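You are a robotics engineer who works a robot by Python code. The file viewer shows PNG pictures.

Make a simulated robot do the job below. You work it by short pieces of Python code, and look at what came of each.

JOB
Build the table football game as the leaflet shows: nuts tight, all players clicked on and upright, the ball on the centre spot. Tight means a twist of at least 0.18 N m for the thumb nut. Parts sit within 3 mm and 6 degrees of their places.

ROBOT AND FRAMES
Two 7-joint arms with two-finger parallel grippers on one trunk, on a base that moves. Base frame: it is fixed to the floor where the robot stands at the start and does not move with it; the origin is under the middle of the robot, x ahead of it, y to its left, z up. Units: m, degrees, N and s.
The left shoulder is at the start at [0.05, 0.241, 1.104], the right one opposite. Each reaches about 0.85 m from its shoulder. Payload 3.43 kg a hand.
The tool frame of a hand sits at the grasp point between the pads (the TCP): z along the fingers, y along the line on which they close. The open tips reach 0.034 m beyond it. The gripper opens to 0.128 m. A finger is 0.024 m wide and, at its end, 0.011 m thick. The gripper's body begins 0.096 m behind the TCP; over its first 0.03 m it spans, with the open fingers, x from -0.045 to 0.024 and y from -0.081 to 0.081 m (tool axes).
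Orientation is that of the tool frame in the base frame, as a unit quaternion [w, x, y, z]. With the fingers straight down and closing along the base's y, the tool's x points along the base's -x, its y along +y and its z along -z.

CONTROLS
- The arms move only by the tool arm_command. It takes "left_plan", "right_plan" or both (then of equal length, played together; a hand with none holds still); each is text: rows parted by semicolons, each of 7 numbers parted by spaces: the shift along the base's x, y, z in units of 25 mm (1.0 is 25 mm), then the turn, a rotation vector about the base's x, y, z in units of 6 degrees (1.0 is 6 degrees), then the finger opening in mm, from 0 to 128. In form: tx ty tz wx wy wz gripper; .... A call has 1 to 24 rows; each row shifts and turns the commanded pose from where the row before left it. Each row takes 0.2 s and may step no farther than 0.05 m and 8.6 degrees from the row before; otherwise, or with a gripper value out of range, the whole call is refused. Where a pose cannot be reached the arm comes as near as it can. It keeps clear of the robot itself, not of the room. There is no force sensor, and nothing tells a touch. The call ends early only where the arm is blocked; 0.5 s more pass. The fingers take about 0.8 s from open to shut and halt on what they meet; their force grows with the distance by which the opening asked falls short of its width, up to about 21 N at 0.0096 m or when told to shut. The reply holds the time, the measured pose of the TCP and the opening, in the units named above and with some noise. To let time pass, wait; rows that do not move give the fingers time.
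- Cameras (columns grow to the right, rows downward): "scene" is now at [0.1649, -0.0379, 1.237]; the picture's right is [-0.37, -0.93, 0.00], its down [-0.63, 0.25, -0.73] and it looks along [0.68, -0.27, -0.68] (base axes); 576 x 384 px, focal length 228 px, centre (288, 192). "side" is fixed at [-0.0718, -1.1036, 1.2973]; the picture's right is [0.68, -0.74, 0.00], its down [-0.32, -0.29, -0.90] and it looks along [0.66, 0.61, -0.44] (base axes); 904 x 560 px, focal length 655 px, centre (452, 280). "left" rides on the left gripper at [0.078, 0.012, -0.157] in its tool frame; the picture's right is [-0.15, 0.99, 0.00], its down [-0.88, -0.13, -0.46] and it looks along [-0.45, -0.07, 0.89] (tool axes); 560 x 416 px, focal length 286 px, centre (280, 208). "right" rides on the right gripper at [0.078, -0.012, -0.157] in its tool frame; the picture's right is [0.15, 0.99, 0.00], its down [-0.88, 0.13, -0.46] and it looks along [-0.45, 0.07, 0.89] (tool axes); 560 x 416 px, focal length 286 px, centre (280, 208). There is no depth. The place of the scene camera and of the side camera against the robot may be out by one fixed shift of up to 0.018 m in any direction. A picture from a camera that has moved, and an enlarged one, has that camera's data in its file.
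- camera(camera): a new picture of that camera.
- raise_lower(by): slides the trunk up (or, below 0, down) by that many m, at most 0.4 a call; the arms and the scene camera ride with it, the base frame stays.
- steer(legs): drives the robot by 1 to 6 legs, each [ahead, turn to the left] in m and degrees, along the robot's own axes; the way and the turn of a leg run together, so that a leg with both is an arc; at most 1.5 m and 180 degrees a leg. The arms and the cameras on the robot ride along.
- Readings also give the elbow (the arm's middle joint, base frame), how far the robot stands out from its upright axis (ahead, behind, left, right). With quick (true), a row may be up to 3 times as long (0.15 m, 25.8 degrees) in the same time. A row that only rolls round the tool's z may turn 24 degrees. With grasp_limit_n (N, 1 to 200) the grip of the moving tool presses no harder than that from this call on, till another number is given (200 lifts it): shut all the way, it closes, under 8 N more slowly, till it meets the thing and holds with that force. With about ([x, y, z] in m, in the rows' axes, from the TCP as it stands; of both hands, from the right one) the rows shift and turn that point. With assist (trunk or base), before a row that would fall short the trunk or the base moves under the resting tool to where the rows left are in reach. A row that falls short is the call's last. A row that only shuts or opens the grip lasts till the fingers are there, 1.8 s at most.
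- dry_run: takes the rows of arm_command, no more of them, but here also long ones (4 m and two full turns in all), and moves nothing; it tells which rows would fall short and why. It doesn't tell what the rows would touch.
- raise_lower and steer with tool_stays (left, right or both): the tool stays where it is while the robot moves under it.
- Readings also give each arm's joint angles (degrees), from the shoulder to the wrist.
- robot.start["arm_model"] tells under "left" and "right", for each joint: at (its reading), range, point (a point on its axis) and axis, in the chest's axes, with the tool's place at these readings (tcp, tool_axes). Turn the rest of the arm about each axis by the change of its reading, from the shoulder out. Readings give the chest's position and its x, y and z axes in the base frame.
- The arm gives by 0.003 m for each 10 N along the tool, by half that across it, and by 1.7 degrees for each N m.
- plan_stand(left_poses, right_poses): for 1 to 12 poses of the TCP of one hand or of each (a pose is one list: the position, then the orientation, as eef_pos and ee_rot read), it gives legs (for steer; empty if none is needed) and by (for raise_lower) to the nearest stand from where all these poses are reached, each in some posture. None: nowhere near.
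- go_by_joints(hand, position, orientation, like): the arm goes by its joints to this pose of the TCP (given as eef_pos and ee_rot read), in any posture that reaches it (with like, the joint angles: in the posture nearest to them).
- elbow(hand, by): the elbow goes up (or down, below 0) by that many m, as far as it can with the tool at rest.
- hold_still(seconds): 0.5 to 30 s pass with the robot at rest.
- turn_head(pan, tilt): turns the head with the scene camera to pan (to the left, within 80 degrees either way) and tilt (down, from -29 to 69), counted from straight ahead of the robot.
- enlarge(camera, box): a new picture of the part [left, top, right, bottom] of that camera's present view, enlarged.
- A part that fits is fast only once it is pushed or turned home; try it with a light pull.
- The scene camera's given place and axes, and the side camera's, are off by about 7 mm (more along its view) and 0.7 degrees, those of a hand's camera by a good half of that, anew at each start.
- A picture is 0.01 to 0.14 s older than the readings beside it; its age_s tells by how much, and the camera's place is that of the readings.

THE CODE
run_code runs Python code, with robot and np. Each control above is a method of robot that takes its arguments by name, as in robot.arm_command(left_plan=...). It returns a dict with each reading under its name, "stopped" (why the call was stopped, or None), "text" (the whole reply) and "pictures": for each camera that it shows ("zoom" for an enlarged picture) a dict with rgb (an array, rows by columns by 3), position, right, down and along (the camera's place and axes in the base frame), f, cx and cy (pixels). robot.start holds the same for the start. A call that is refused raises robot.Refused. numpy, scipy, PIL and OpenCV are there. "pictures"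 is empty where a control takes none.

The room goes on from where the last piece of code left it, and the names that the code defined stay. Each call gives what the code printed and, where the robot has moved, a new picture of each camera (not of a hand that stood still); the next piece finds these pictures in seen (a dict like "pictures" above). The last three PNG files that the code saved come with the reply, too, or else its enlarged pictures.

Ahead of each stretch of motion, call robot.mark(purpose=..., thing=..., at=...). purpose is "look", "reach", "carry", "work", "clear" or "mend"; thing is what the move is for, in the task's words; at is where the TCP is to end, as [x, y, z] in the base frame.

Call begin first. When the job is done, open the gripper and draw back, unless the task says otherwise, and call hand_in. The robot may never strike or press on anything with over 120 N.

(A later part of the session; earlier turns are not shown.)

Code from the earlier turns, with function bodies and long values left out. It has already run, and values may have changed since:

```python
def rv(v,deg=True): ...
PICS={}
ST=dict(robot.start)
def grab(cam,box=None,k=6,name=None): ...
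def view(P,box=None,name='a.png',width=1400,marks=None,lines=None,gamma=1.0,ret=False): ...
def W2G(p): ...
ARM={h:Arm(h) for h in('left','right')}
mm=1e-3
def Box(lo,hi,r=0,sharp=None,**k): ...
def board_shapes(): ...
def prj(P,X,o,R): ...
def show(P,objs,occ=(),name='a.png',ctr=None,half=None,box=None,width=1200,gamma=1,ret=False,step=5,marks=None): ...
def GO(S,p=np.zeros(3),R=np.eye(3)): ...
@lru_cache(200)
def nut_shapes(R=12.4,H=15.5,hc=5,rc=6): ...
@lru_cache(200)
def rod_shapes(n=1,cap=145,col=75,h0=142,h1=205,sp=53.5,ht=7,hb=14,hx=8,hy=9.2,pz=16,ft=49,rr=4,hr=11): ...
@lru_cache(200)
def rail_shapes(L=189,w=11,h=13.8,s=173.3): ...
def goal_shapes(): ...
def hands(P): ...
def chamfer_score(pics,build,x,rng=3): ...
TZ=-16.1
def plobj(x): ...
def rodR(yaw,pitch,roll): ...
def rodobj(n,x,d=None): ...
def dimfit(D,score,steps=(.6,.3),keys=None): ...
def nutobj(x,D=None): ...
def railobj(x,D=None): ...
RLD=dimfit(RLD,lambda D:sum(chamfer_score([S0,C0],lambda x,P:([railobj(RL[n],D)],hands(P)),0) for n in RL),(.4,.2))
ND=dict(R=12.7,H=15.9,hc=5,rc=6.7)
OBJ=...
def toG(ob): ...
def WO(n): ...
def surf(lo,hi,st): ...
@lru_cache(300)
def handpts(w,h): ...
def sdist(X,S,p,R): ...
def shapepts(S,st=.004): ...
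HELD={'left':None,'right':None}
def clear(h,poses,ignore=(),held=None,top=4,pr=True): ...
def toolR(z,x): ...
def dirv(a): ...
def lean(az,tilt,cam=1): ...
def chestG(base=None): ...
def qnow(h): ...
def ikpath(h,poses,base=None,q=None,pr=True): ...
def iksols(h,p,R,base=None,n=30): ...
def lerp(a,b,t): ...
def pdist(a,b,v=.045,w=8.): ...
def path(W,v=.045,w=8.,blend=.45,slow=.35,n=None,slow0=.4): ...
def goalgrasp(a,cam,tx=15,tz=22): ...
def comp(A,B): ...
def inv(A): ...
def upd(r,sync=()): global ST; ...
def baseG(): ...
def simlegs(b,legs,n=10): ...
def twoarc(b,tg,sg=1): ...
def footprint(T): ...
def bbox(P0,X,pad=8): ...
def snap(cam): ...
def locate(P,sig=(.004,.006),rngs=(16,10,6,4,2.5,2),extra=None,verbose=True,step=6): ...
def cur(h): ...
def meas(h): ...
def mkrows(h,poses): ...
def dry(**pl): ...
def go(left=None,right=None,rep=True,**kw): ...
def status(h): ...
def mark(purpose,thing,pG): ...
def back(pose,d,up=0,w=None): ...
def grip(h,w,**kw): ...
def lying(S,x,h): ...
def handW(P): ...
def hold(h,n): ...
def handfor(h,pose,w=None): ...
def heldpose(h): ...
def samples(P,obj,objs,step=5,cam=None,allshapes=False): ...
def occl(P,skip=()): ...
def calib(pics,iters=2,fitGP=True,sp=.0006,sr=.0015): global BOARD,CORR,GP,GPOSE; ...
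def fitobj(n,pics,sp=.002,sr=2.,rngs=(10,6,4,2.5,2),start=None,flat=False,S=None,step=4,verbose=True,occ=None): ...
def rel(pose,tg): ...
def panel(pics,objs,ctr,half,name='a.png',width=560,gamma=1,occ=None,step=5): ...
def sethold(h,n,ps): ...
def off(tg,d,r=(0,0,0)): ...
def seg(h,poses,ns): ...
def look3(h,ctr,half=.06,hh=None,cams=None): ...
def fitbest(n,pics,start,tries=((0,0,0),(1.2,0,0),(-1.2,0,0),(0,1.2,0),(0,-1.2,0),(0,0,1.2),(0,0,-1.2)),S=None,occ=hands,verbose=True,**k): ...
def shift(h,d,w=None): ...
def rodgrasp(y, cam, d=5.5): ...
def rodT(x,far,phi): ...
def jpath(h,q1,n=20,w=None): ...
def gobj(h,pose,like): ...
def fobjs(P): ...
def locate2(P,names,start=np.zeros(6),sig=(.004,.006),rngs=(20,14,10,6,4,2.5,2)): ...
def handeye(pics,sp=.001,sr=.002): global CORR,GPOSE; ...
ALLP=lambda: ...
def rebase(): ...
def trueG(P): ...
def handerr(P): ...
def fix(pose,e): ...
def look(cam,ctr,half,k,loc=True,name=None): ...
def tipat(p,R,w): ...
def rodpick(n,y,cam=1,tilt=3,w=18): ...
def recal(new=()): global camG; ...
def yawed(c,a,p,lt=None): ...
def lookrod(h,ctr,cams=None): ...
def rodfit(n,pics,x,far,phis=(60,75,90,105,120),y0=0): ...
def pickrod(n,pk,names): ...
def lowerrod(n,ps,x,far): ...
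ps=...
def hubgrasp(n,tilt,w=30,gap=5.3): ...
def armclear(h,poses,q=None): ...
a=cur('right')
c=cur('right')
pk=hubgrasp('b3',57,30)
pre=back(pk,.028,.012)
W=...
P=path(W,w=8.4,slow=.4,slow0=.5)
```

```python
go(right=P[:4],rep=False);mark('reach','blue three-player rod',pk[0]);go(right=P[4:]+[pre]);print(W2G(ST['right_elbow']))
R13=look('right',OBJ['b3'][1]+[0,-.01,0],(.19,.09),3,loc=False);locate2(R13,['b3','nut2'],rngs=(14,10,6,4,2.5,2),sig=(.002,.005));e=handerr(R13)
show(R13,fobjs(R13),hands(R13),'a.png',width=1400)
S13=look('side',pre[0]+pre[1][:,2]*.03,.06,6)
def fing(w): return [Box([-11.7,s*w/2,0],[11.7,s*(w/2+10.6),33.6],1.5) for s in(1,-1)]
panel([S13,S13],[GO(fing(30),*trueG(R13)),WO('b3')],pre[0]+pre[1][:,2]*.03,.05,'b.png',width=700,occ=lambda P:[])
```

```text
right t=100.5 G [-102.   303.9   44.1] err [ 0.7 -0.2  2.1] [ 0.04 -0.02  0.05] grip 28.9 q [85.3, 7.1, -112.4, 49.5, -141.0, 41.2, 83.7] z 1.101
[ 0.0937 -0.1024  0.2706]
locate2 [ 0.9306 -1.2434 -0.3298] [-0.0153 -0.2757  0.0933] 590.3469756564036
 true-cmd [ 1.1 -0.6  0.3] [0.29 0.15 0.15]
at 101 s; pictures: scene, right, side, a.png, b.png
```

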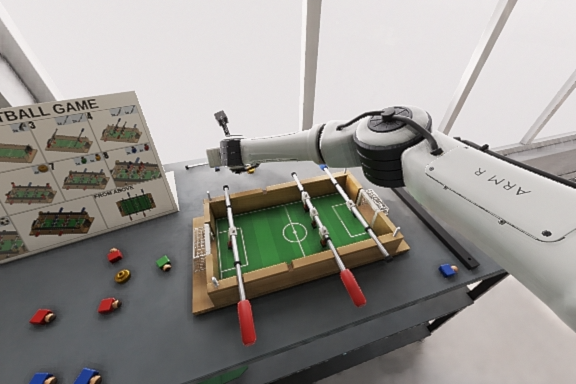

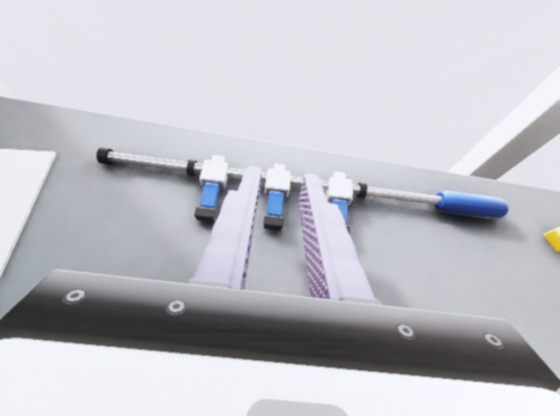

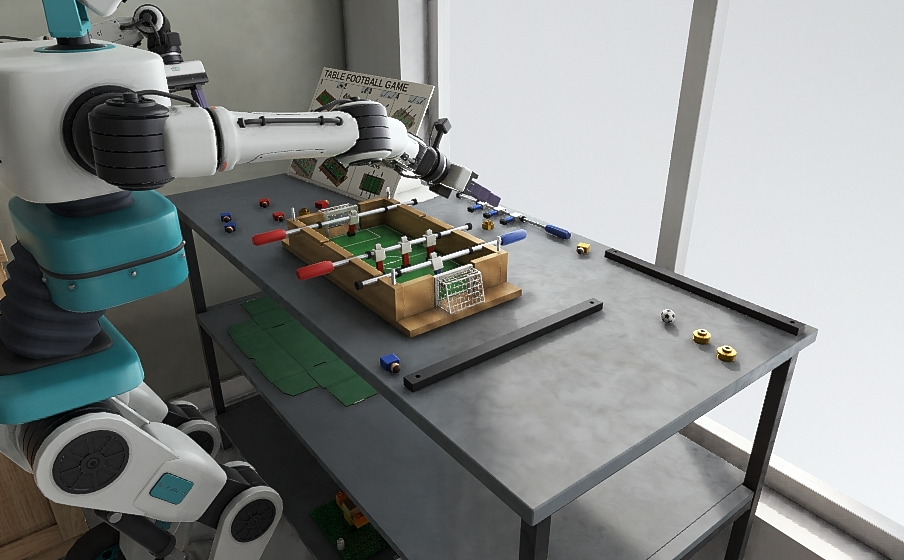

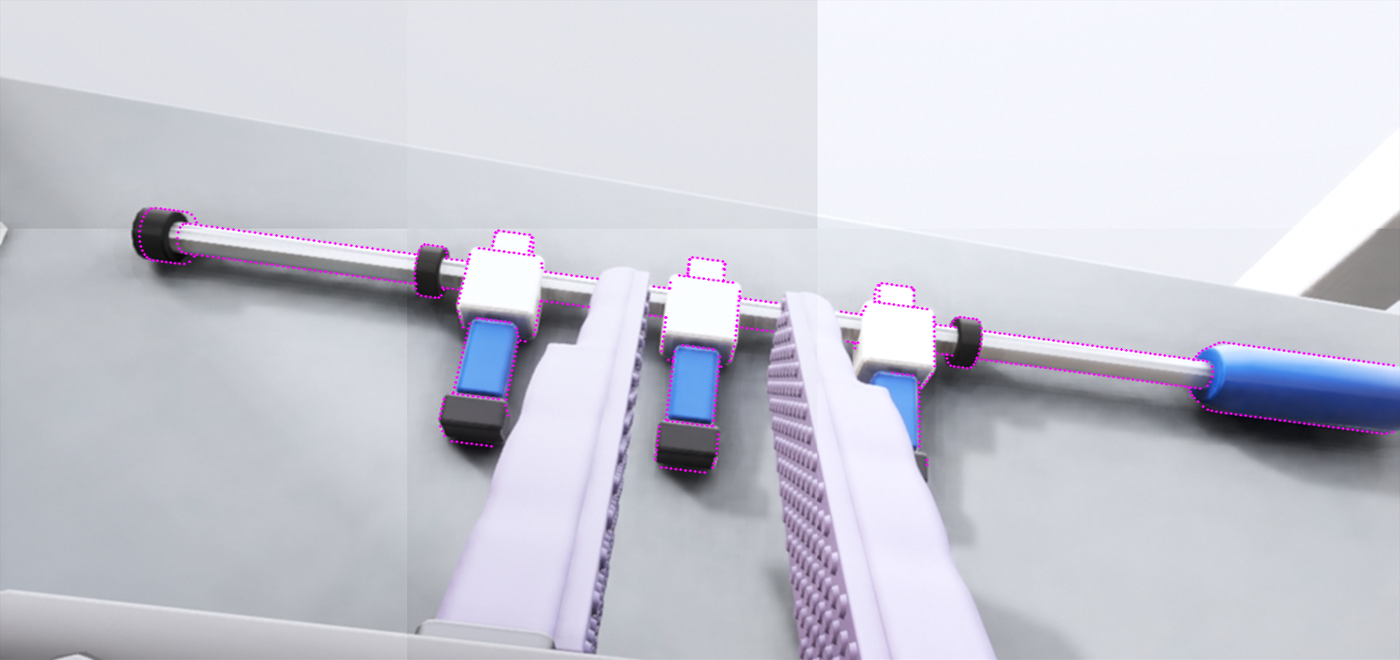

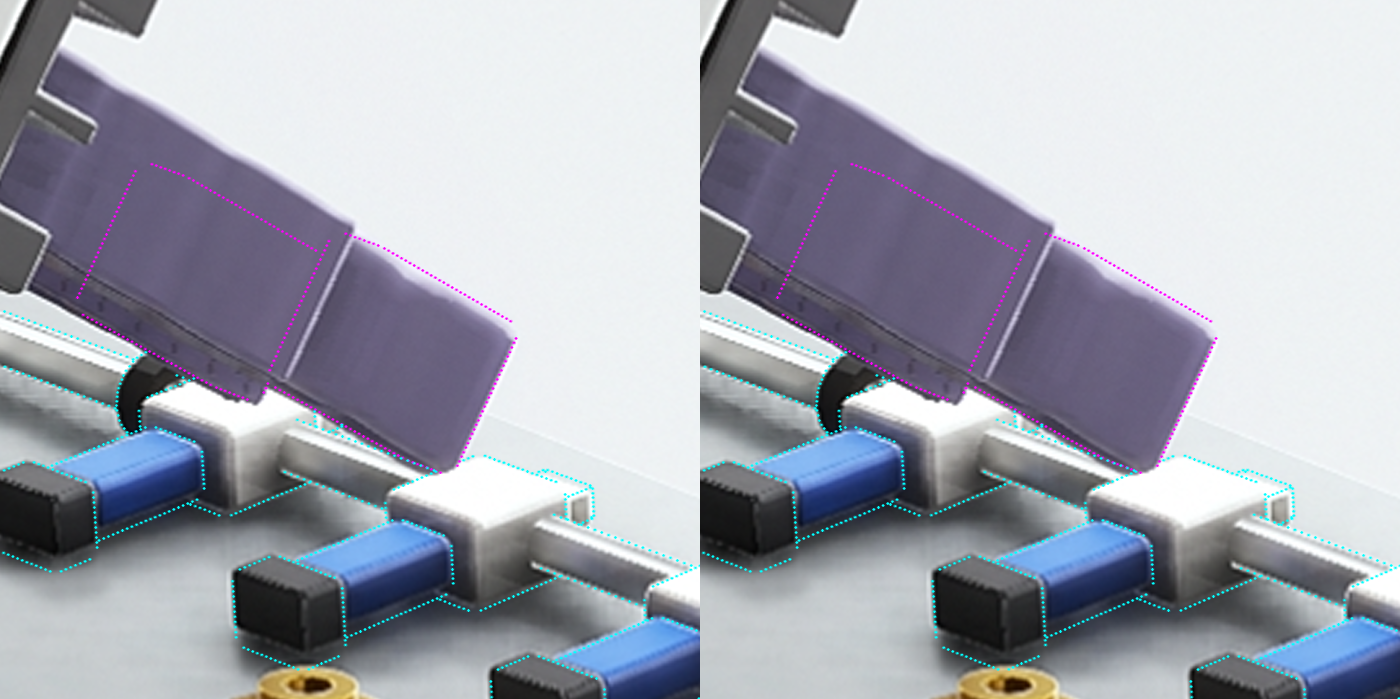

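```python
e=(e[0],np.eye(3));P=[fix(p,e) for p in seg('right',[back(pk,.008,.004),(pk[0]+[0,0,.0004],pk[1],30)],[2,2])]
go(right=P);grip('right',0,grasp_limit_n=21)
R14=look('right',OBJ['b3'][1]+[0,-.01,0],(.1,.06),3,loc=False);S14=look('side',OBJ['b3'][1],.05,6)
panel([R14,S14],[WO('b3')],OBJ['b3'][1],.045,width=700)
```

```text
right t=101.8 G [-102.8  327.6   14.9] err [ 1.8 -0.5  0.1] [ 0.04 -0.02  0.05] grip 28.9 q [79.4, -1.0, -111.4, 29.7, -135.7, 32.7, 74.4] z 1.101
 right t=102.5 G [-102.8  327.6   14.8] err [ 1.8 -0.5 -0. ] [ 0.04 -0.02  0.05] grip 19.5 q [79.3, -1.0, -111.4, 29.7, -135.7, 32.7, 74.4] z 1.101
at 103 s; pictures: scene, right, side, a.png
```

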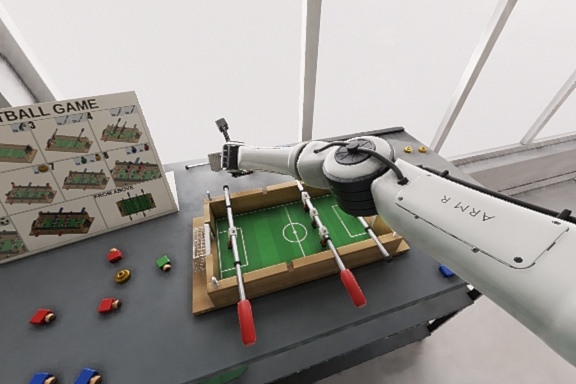

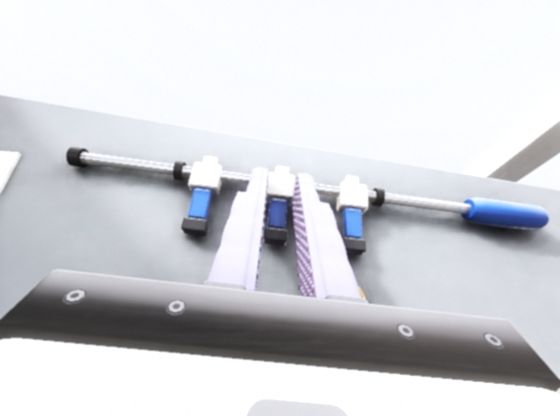

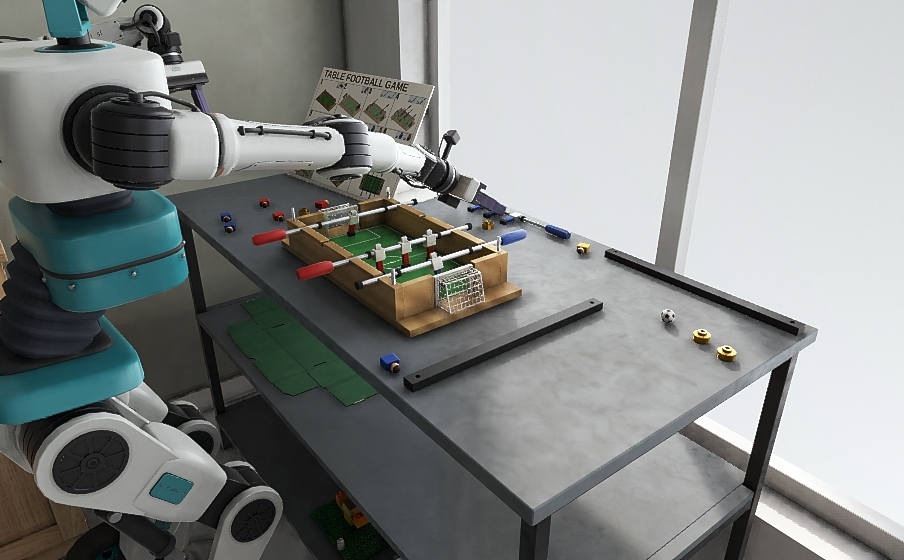

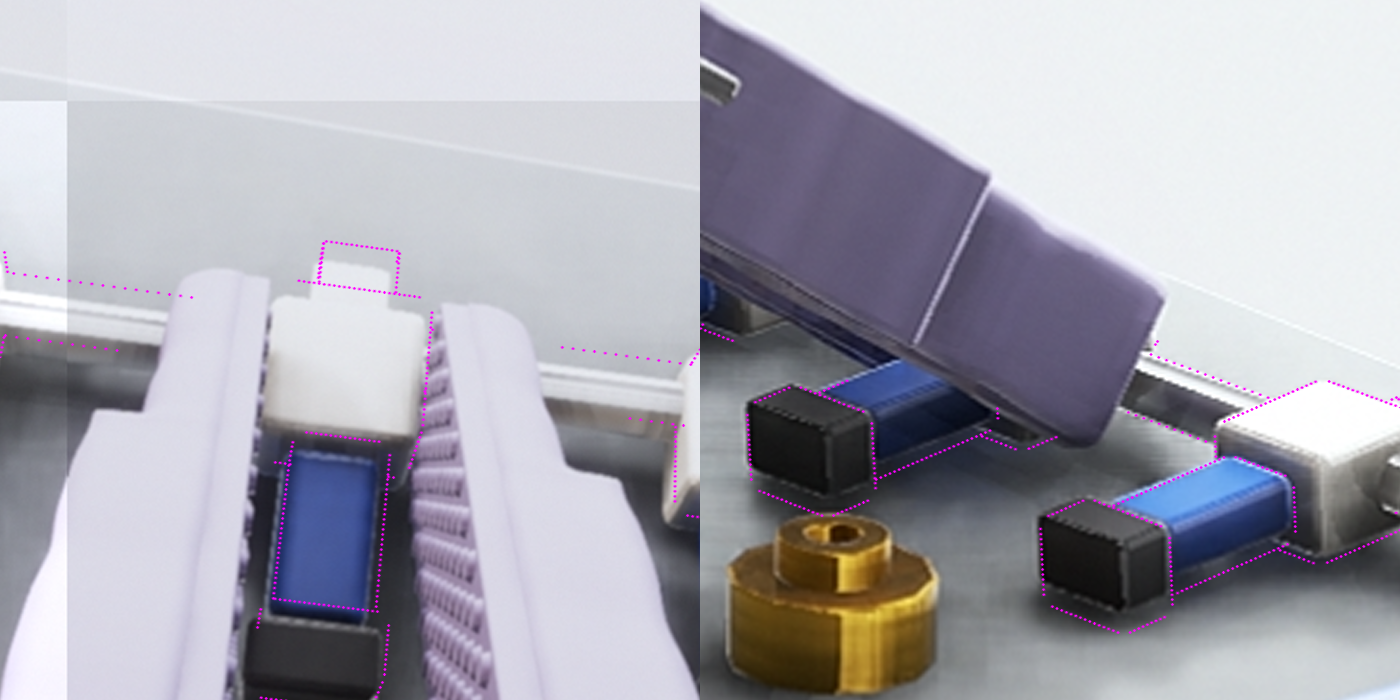

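```python
HELD['right']=('b3',*comp(inv(pk[:2]),OBJ['b3'][1:]))
c=cur('right');tg=rodT(-45,1,-3);hov=handfor('right',off(tg,[0,0,28]))
W=[c,yawed(c,0,c[0]+[.012,-.01,.085]),yawed(c,45,[-.03,.15,.16]),(hov[0]+[0,.01,.05],hov[1],0),hov]
P=path(W,v=.04,w=7,slow0=.25);print(len(P));clear('right',P,top=6);ikpath('right',P);armclear('right',P)
if dry(right=P):
    mark('carry','blue three-player rod',handfor('right',tg)[0]);go(right=P+[hov])
    pp=[look('scene',tg[0]+[0,.02,0.02],.19,3),look('side',tg[0]+[0,.02,.02],(.17,.09),6)]
    ps=fitbest('b3',pp,heldpose('right'),tries=((0,0,0),(2,0,0),(-2,0,0),(0,2,0),(0,-2,0),(0,0,-3)),rngs=(14,10,6,4,2),sr=3);print(rel(ps,tg))
    panel(pp,[GO(OBJ['b3'][0],*ps)],ps[0]+[0,.02,0],(.17,.13),width=800)
```

```text
18
 clear right ['held-table 16@0', 'held-board 19@17', 'fing-table 20@0', 'held-nut2 20@0', 'body-rk 20@0', 'fing-nut2 28@0']
 ik right maxerr 0.0@0 end [ 77.  62. -80. 101. -57.  58. -58.] min j4 36 j7 -58..75 j6 26..62
 arm clear (np.float64(0.055816593013789315), 'board', 0)
 dry: every row is in reach
 right t=106.7 G [-16.8  -0.1 106.1] err [-0.4 -0.2  0.9] [ 0.11 -0.23 -0.24] grip 19.5 q [93.1, 62.0, -101.4, 101.3, -47.7, 52.1, -63.5] z 1.101
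locate scene shift mm [-1.1862  0.3231 -0.1406] rot deg [-0.0093 -0.0302  0.0013] score 905
 scores [699, 691, 686, 684, 679, 672] spread [0.  0.  0.3 0.1 0.  0. ]
(array([-0.2136, -0.3958, 28.5978]), array([ 0.3057, -3.8703, -0.47  ]))
at 107 s; pictures: scene, right, side, a.png
```

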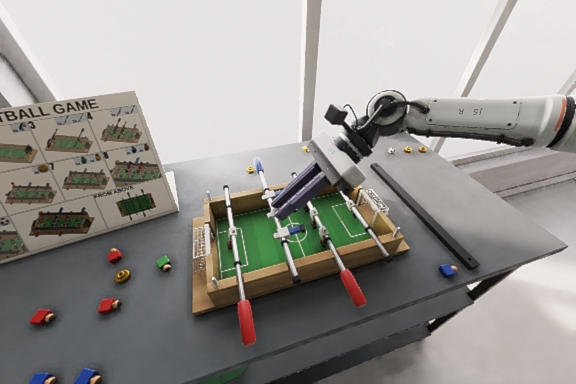

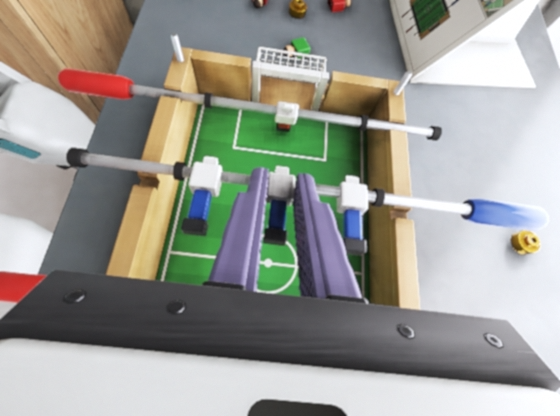

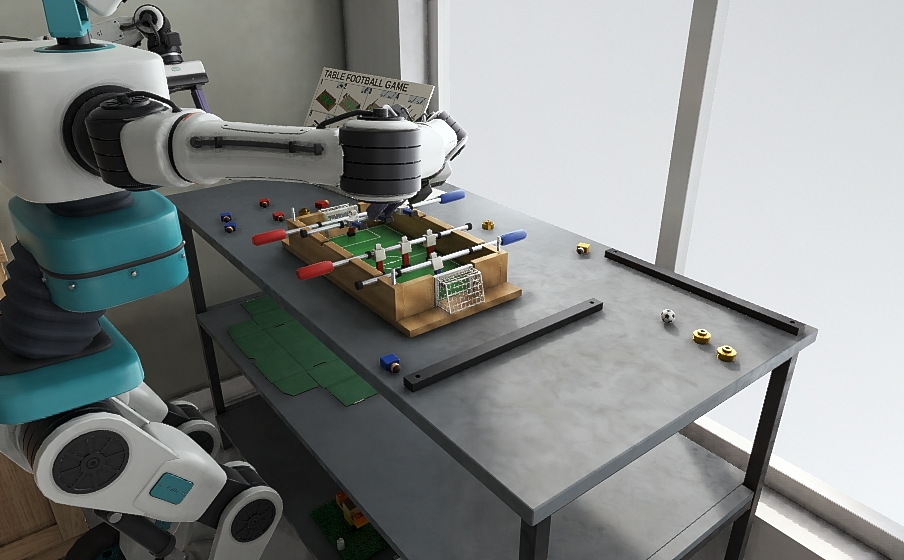

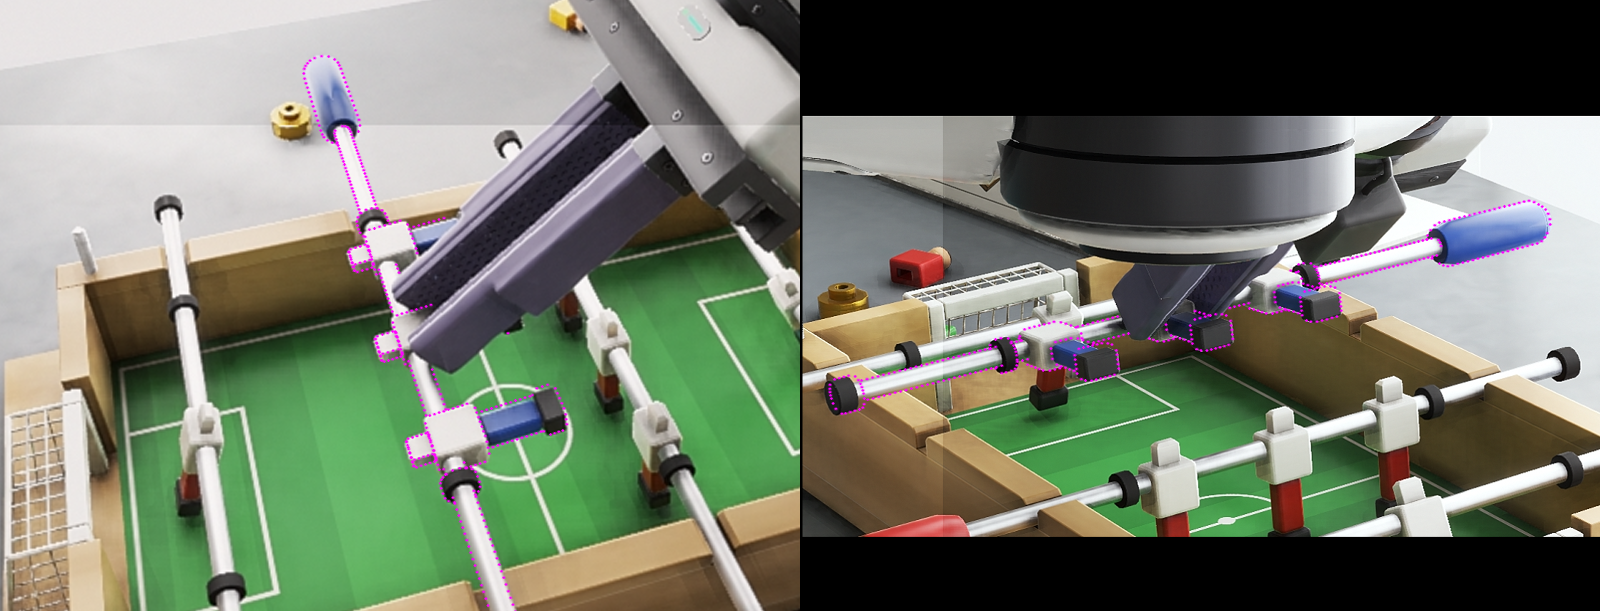

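```python
d=lowerrod('b3',ps,-45,1)
```

```text
clear right ['held-board 0@4', 'fing-r3 24@4', 'held-r3 37@3', 'body-r3 45@4', 'fing-board 45@4']
 right t=108.0 G [-15.6   1.6  77.3] err [0.5 0.6 0.7] [ 0.24  0.12 -0.27] grip 19.5 q [89.8, 61.0, -102.8, 99.1, -46.4, 49.9, -68.4] z 1.102
locate scene shift mm [-0.8986  0.1541 -0.3826] rot deg [-0.0091 -0.0186  0.006 ] score 693
 scores [617, 459, 360] spread [0.  2.4 6. ]
-6.869237007390467 (array([ 0.3173,  0.9601, -0.2157]), array([-0.073 ,  0.0483, -0.0434]))
at 108 s; pictures: scene, right, side, a.png
```

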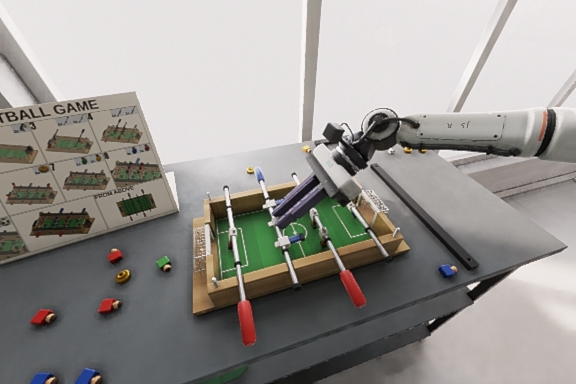

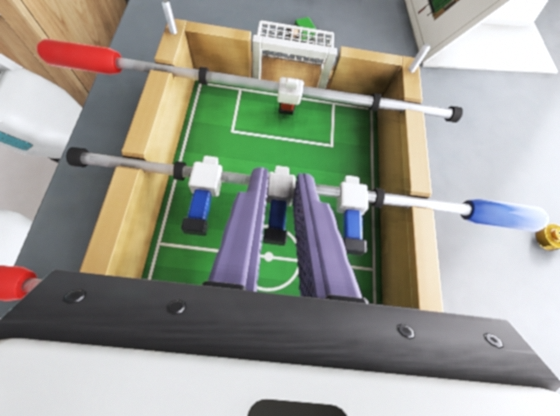

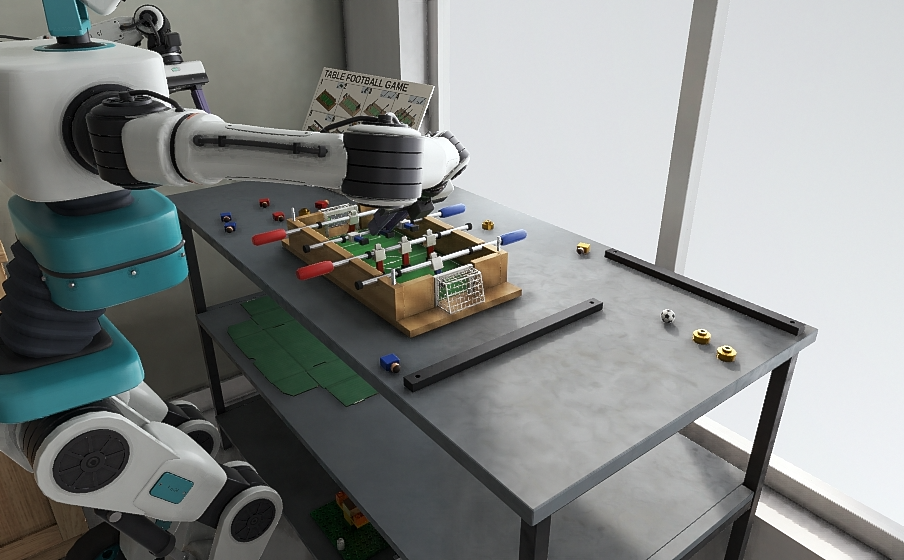

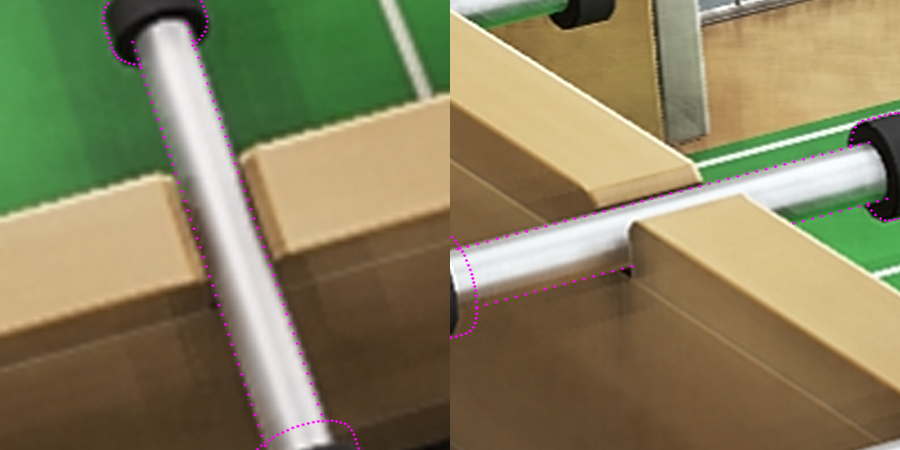

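```python
import inspect, time
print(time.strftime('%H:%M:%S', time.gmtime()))
status()
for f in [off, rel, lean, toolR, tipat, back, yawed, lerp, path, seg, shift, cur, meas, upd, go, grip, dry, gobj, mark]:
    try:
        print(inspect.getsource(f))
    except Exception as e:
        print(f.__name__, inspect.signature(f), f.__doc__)
```

```text
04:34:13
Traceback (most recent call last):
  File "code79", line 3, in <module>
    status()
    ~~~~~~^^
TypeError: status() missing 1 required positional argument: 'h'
at 108 s; pictures: none, as the robot has not moved
```

```python
import types
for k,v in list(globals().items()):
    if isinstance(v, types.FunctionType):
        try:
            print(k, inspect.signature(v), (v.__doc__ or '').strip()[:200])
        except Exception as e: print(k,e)
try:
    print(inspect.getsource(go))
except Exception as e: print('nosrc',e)
status('right'); status('left')
```

```text
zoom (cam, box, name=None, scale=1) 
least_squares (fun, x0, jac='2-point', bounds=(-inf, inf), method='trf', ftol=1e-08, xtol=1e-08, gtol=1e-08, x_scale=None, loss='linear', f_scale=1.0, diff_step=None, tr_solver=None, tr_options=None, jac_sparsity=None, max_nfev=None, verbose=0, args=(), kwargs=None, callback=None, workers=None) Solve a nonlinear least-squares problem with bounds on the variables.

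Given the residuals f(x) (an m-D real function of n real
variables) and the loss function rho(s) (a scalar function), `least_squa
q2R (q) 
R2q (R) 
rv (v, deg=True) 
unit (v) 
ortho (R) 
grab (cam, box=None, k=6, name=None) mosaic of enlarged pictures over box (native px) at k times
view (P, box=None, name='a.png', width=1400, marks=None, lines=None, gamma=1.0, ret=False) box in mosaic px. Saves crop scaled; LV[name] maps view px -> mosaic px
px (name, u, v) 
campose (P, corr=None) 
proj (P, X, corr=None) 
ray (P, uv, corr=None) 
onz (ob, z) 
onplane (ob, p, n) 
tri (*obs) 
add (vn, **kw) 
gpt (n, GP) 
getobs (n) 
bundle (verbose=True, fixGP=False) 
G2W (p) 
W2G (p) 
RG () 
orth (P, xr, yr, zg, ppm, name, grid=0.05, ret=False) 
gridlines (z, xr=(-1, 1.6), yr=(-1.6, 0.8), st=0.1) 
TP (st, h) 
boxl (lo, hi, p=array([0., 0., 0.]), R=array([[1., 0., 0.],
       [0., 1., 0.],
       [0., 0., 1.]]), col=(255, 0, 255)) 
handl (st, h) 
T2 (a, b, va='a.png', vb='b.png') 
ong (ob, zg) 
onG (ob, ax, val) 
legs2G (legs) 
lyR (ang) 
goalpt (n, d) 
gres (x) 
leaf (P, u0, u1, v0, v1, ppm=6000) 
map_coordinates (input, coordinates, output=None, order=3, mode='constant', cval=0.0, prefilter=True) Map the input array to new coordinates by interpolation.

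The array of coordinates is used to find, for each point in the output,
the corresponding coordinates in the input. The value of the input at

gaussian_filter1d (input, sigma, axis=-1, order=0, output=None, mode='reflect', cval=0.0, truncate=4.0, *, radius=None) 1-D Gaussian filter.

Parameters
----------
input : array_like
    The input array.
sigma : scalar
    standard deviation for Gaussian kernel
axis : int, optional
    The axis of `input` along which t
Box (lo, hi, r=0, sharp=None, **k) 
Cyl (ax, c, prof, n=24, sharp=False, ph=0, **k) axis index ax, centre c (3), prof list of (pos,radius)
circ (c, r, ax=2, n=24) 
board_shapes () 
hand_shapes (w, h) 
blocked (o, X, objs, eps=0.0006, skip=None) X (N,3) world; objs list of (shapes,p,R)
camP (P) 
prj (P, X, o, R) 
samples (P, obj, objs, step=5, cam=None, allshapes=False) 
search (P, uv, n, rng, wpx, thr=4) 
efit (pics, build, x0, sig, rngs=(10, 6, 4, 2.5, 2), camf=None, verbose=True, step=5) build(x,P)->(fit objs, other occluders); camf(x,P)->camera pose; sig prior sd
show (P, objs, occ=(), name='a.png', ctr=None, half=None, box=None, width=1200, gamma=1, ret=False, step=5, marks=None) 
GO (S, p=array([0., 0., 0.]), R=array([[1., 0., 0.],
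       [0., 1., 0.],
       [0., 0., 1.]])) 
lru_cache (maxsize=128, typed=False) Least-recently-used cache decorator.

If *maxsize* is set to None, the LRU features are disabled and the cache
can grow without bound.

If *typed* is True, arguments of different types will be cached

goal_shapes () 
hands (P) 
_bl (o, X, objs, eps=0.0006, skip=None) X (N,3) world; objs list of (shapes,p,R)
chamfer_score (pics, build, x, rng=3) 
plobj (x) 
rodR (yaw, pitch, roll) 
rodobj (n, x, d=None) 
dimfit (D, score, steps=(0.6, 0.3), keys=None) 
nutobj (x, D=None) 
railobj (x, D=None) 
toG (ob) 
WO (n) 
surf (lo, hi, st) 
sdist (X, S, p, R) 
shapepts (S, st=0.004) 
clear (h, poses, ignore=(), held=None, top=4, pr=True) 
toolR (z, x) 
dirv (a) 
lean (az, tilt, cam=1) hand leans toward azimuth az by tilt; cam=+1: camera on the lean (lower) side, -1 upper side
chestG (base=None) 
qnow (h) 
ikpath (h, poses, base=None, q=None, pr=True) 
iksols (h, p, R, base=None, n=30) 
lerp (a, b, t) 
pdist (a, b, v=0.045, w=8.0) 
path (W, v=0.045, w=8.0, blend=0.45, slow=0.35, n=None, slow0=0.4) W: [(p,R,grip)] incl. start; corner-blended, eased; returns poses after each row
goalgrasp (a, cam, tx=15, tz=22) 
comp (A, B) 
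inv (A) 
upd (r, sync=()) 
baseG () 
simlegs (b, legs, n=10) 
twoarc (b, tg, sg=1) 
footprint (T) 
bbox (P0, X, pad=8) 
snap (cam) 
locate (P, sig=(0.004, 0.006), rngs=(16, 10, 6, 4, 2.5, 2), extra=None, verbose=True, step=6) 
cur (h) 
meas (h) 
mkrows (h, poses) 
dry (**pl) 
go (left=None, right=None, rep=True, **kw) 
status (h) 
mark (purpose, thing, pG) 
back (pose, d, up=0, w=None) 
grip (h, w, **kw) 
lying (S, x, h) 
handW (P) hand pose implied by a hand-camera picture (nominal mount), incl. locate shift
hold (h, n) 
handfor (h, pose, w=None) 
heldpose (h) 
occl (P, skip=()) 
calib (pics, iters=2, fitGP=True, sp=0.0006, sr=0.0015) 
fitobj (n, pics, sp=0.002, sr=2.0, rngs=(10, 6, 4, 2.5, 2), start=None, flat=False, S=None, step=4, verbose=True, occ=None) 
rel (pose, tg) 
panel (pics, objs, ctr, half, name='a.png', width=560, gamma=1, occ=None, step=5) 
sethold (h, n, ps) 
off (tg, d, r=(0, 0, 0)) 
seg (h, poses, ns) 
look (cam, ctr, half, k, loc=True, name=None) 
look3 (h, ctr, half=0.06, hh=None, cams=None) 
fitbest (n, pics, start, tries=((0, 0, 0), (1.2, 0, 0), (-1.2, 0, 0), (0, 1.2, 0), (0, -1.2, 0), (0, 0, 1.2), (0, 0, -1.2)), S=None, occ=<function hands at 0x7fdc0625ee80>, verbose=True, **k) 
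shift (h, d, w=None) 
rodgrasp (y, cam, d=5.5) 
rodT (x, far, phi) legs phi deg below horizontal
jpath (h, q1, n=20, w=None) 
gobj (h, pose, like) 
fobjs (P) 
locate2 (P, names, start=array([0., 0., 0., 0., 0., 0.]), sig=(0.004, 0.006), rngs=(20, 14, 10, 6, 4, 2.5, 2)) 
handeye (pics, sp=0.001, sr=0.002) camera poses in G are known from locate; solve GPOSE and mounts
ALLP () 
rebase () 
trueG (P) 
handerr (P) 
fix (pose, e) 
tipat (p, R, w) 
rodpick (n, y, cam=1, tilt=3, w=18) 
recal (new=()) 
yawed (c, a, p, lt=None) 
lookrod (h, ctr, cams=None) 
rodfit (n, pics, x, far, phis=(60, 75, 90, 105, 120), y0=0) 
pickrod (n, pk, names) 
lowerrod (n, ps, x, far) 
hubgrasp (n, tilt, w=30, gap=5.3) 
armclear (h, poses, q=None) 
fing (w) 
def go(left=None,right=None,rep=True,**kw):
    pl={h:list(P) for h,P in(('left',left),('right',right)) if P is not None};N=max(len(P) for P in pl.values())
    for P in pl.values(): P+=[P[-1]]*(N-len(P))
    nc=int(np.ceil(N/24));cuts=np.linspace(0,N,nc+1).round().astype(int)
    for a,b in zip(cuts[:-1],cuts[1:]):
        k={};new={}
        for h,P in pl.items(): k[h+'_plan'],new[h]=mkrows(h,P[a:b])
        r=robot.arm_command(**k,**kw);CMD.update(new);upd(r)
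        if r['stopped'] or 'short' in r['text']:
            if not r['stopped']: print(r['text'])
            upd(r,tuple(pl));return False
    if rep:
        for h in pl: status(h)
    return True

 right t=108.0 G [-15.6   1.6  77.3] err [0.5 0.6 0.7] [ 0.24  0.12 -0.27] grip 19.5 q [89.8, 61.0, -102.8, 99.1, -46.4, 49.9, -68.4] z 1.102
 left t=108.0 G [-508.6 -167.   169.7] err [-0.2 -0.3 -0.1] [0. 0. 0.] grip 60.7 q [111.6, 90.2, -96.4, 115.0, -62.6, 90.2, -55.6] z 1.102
at 108 s; pictures: none, as the robot has not moved
```

```python
p=shift('right',[0,-0.9,0])
mark('carry','blue three-player rod',p[0])
go(right=[p,p])
c=cur('right');HELD['right']=None
o=(c[0],c[1],32)
W=[o,back(o,.05,.01,32),back(o,.075,.05,45)]
mark('clear','blue three-player rod',W[-1][0])
OBJ['b3'][1:]=rodT(-45,1,85)
P=path(W);clear('right',P,ignore=('b3',))
grip('right',32);go(right=[cur('right')]*2+P)
```

```text
right t=108.4 G [-16.2   0.7  77. ] err [-0.   0.7  0.4] [ 0.24  0.12 -0.27] grip 19.5 q [89.8, 61.1, -102.8, 99.4, -46.6, 49.8, -68.2] z 1.102
 clear right ['fing-r3 26@0']
 right t=109.2 G [-14.3   0.5  75.6] err [ 1.9  0.4 -1. ] [ 0.21  0.08 -0.34] grip 32.4 q [89.7, 61.2, -102.9, 99.4, -46.6, 49.8, -68.4] z 1.102
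 right t=111.1 G [ 41.    1.5 179.4] err [1.2 0.4 2.9] [-0.02  0.13 -0.24] grip 45.3 q [98.9, 68.1, -96.0, 97.4, -43.6, 67.0, -64.2] z 1.102
at 111 s; pictures: scene, right, side
```

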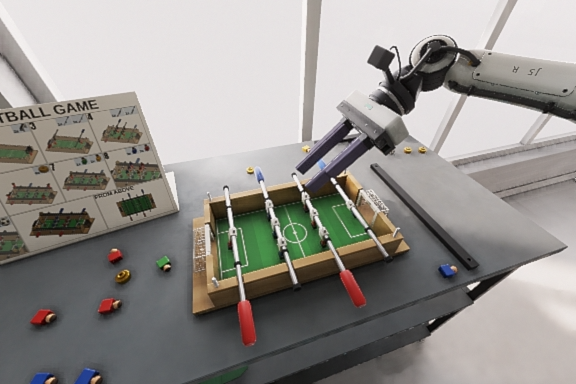

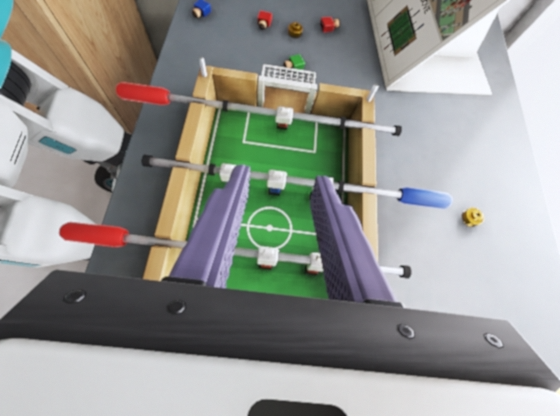

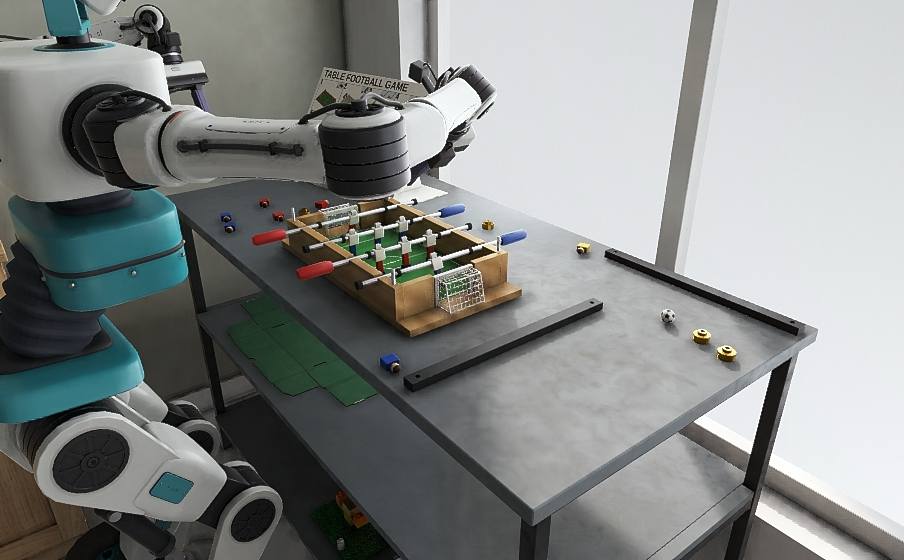

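```python
Ps=look('scene',[0,0,.04],(.26,.2),6);Pd=look('side',[0,0,.04],(.26,.14),6)
for n,x,far in(('rk',-135,0),('b3',-45,1),('r3',45,0),('bk',135,1)): rodfit(n,[Ps,Pd],x,far)
show(Pd,[WO(n) for n in('rk','b3','r3','bk')],[WO('board')],name='a.png',width=1500)
print(OBJ['rail1'][1:],OBJ['rail2'][1:],RLD,ND)
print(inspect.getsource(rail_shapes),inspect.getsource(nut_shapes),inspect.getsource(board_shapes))
```

```text
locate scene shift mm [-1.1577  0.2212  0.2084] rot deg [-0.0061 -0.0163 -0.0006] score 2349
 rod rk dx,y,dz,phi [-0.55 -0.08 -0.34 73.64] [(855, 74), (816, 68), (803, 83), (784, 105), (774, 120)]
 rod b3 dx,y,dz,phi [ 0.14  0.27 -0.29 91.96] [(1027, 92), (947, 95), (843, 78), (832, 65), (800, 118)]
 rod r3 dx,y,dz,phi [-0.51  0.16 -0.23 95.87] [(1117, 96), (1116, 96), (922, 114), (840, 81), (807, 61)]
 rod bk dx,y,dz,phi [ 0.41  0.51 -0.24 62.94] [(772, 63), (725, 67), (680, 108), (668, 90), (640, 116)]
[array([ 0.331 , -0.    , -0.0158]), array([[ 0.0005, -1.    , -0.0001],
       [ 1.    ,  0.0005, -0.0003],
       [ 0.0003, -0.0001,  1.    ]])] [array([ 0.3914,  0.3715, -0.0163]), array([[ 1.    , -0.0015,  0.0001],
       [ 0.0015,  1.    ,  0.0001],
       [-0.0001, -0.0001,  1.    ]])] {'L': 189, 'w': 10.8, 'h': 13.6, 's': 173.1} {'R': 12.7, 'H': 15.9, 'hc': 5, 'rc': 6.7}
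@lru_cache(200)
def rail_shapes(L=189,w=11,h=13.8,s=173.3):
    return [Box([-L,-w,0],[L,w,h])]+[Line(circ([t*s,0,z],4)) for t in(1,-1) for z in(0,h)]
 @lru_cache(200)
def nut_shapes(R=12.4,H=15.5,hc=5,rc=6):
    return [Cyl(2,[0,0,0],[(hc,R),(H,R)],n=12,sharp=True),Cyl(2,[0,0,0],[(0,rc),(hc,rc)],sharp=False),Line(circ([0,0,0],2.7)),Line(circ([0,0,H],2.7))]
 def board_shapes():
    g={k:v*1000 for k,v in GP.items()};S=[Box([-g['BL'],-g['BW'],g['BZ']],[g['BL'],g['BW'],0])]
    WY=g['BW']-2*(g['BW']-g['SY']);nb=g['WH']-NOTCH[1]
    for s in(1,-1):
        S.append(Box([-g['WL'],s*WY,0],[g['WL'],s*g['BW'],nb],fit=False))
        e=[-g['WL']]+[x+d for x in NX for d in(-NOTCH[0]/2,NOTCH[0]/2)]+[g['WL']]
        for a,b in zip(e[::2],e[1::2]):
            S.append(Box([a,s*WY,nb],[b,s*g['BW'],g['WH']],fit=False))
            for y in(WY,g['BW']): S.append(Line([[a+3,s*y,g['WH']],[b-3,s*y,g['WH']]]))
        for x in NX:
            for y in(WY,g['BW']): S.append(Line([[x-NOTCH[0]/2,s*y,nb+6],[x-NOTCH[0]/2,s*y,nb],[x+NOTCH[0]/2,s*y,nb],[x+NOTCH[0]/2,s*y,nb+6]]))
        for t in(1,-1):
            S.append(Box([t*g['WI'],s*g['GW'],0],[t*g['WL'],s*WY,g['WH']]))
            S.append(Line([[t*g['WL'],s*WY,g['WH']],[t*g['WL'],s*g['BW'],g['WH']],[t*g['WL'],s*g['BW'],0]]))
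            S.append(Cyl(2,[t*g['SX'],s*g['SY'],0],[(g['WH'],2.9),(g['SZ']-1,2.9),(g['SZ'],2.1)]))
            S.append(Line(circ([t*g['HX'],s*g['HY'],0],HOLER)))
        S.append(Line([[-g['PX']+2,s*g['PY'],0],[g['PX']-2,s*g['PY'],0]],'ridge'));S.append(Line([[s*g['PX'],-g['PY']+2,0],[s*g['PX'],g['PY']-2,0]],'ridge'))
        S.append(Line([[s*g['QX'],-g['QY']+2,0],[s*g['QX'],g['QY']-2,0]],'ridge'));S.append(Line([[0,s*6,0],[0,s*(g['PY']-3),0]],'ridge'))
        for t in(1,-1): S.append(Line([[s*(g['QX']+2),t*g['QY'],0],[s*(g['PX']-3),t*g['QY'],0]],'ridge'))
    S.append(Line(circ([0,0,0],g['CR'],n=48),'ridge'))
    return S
at 111 s; pictures: a.png
```

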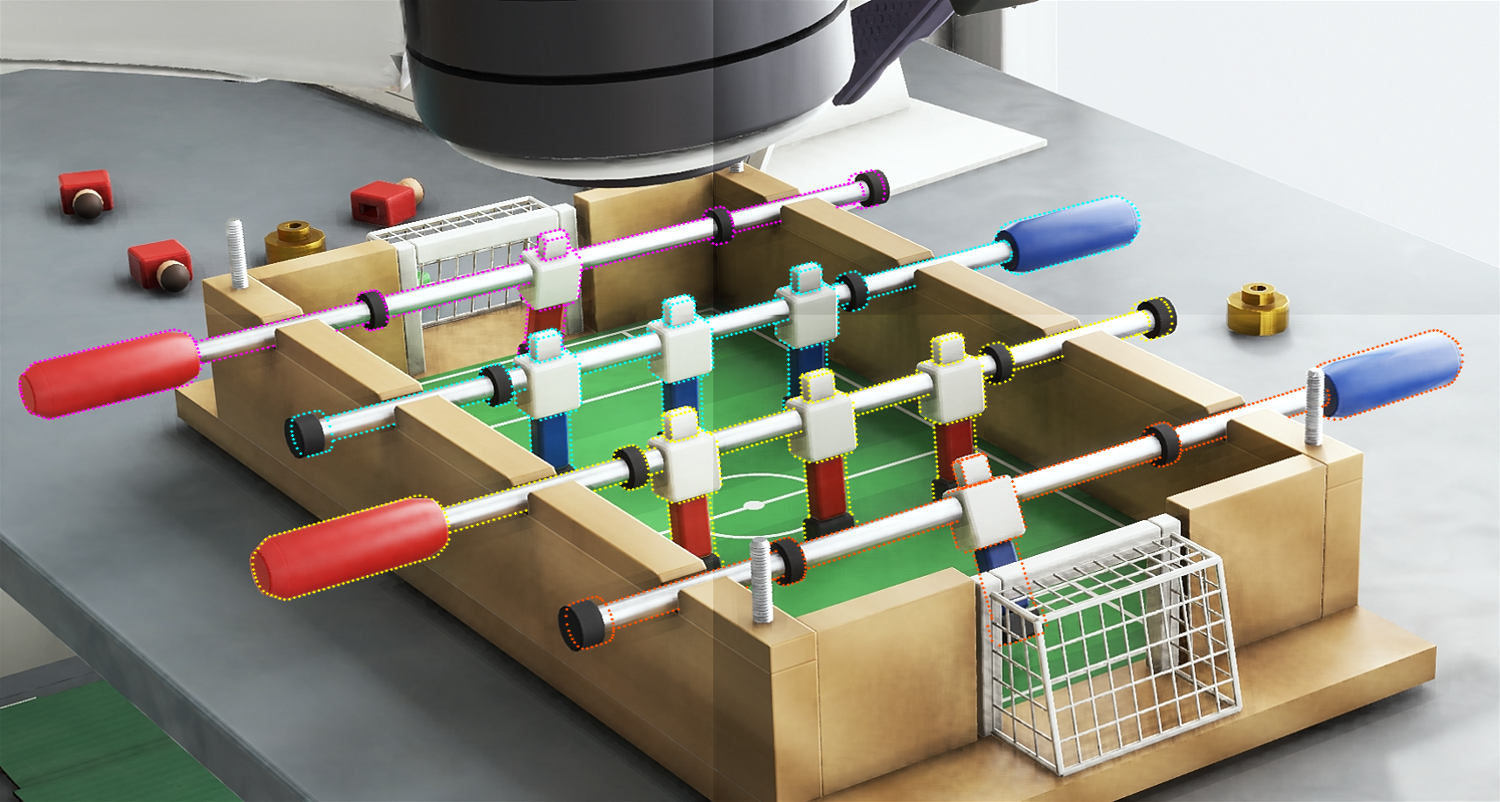

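```python
print([(k,P['cam'],P['k'],P['rgb'].shape[:2]) for k,P in PICS.items()])
Pl=grab('scene',[0,85,180,265],6)
view(Pl,None,'a.png',1400)
```

```text
[('S0', 'side', 6, (2280, 4080)), ('C0', 'scene', 6, (1200, 3180)), ('L0', 'left', 6, (1140, 3000)), ('R0', 'right', 6, (1260, 2520)), ('LS', 'side', 6, (870, 930)), ('LC', 'scene', 6, (768, 1164)), ('SF', 'side', 2, (1120, 1808)), ('RF', 'right', 3, (660, 1680)), ('LF', 'left', 3, (660, 1680)), ('CF', 'scene', 3, (1152, 1728)), ('SH', 'side', 6, (900, 780)), ('L1', 'left', 3, (780, 1680)), ('R1', 'right', 3, (600, 1650)), ('C1', 'scene', 3, (810, 1500)), ('L2', 'left', 3, (720, 1140)), ('S2', 'side', 4, (920, 920)), ('L3', 'left', 3, (660, 900)), ('S3', 'side', 6, (330, 570)), ('L4', 'left', 3, (420, 540)), ('S4', 'side', 6, (390, 570)), ('L5', 'left', 3, (780, 1080)), ('C5', 'scene', 6, (990, 1140)), ('S5', 'side', 6, (558, 900)), ('left23', 'left', 3, (756, 756)), ('scene24', 'scene', 6, (372, 372)), ('side25', 'side', 6, (354, 354)), ('left26', 'left', 3, (762, 762)), ('scene27', 'scene', 6, (372, 372)), ('side28', 'side', 6, (354, 354)), ('left29', 'left', 3, (774, 771)), ('scene30', 'scene', 6, (372, 372)), ('side31', 'side', 6, (354, 354)), ('left32', 'left', 3, (777, 777)), ('scene33', 'scene', 6, (372, 372)), ('side34', 'side', 6, (354, 354)), ('left35', 'left', 3, (768, 768)), ('scene36', 'scene', 6, (372, 372)), ('side37', 'side', 6, (354, 354)), ('left38', 'left', 3, (777, 780)), ('scene39', 'scene', 6, (372, 372)), ('side40', 'side', 6, (354, 354)), ('left41', 'left', 3, (774, 774)), ('scene42', 'scene', 6, (372, 372)), ('side43', 'side', 6, (354, 354)), ('scene44', 'scene', 6, (372, 372)), ('side45', 'side', 6, (354, 354)), ('L6', 'left', 3, (900, 660)), ('right47', 'right', 3, (570, 570)), ('R7', 'right',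 3, (615, 1440)), ('L6b', 'left', 3, (780, 1140)), ('right50', 'right', 3, (546, 549)), ('side51', 'side', 6, (414, 414)), ('right52', 'right', 3, (705, 705)), ('scene53', 'scene', 6, (294, 300)), ('side54', 'side', 6, (444, 438)), ('scene55', 'scene', 6, (312, 318)), ('side56', 'side', 6, (480, 480)), ('scene57', 'scene', 6, (312, 312)), ('side58', 'side', 6, (480, 480)), ('right59', 'right', 3, (1032, 1038)), ('side60', 'side', 6, (330, 330)), ('right61', 'right', 3, (510, 513)), ('right62', 'right', 3, (1248, 1635)), ('scene63', 'scene', 3, (618, 618)), ('side64', 'side', 6, (618, 1056)), ('scene65', 'scene', 3, (507, 510)), ('side66', 'side', 6, (492, 918)), ('scene67', 'scene', 6, (588, 588)), ('side68', 'side', 6, (366, 612)), ('right69', 'right', 3, (1023, 1032)), ('scene70', 'scene', 3, (441, 441)), ('side71', 'side', 6, (642, 1218)), ('scene72', 'scene', 3, (390, 387)), ('side73', 'side', 6, (570, 1080)), ('right74', 'right', 3, (1014, 1023)), ('scene75', 'scene', 3, (540, 540)), ('side76', 'side', 6, (624, 1176)), ('scene77', 'scene', 3, (405, 405)), ('side78', 'side', 6, (540, 1020)), ('right79', 'right', 3, (633, 1341)), ('side80', 'side', 6, (324, 324)), ('right81', 'right', 3, (501, 831)), ('side82', 'side', 6, (264, 264)), ('scene83', 'scene', 3, (531, 531)), ('side84', 'side', 6, (576, 1092)), ('scene85', 'scene', 3, (417, 417)), ('side86', 'side', 6, (516, 966)), ('scene87', 'scene', 6, (1080, 1410)), ('side88', 'side', 6, (918, 1716))]
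at 111 s; pictures: a.png
```

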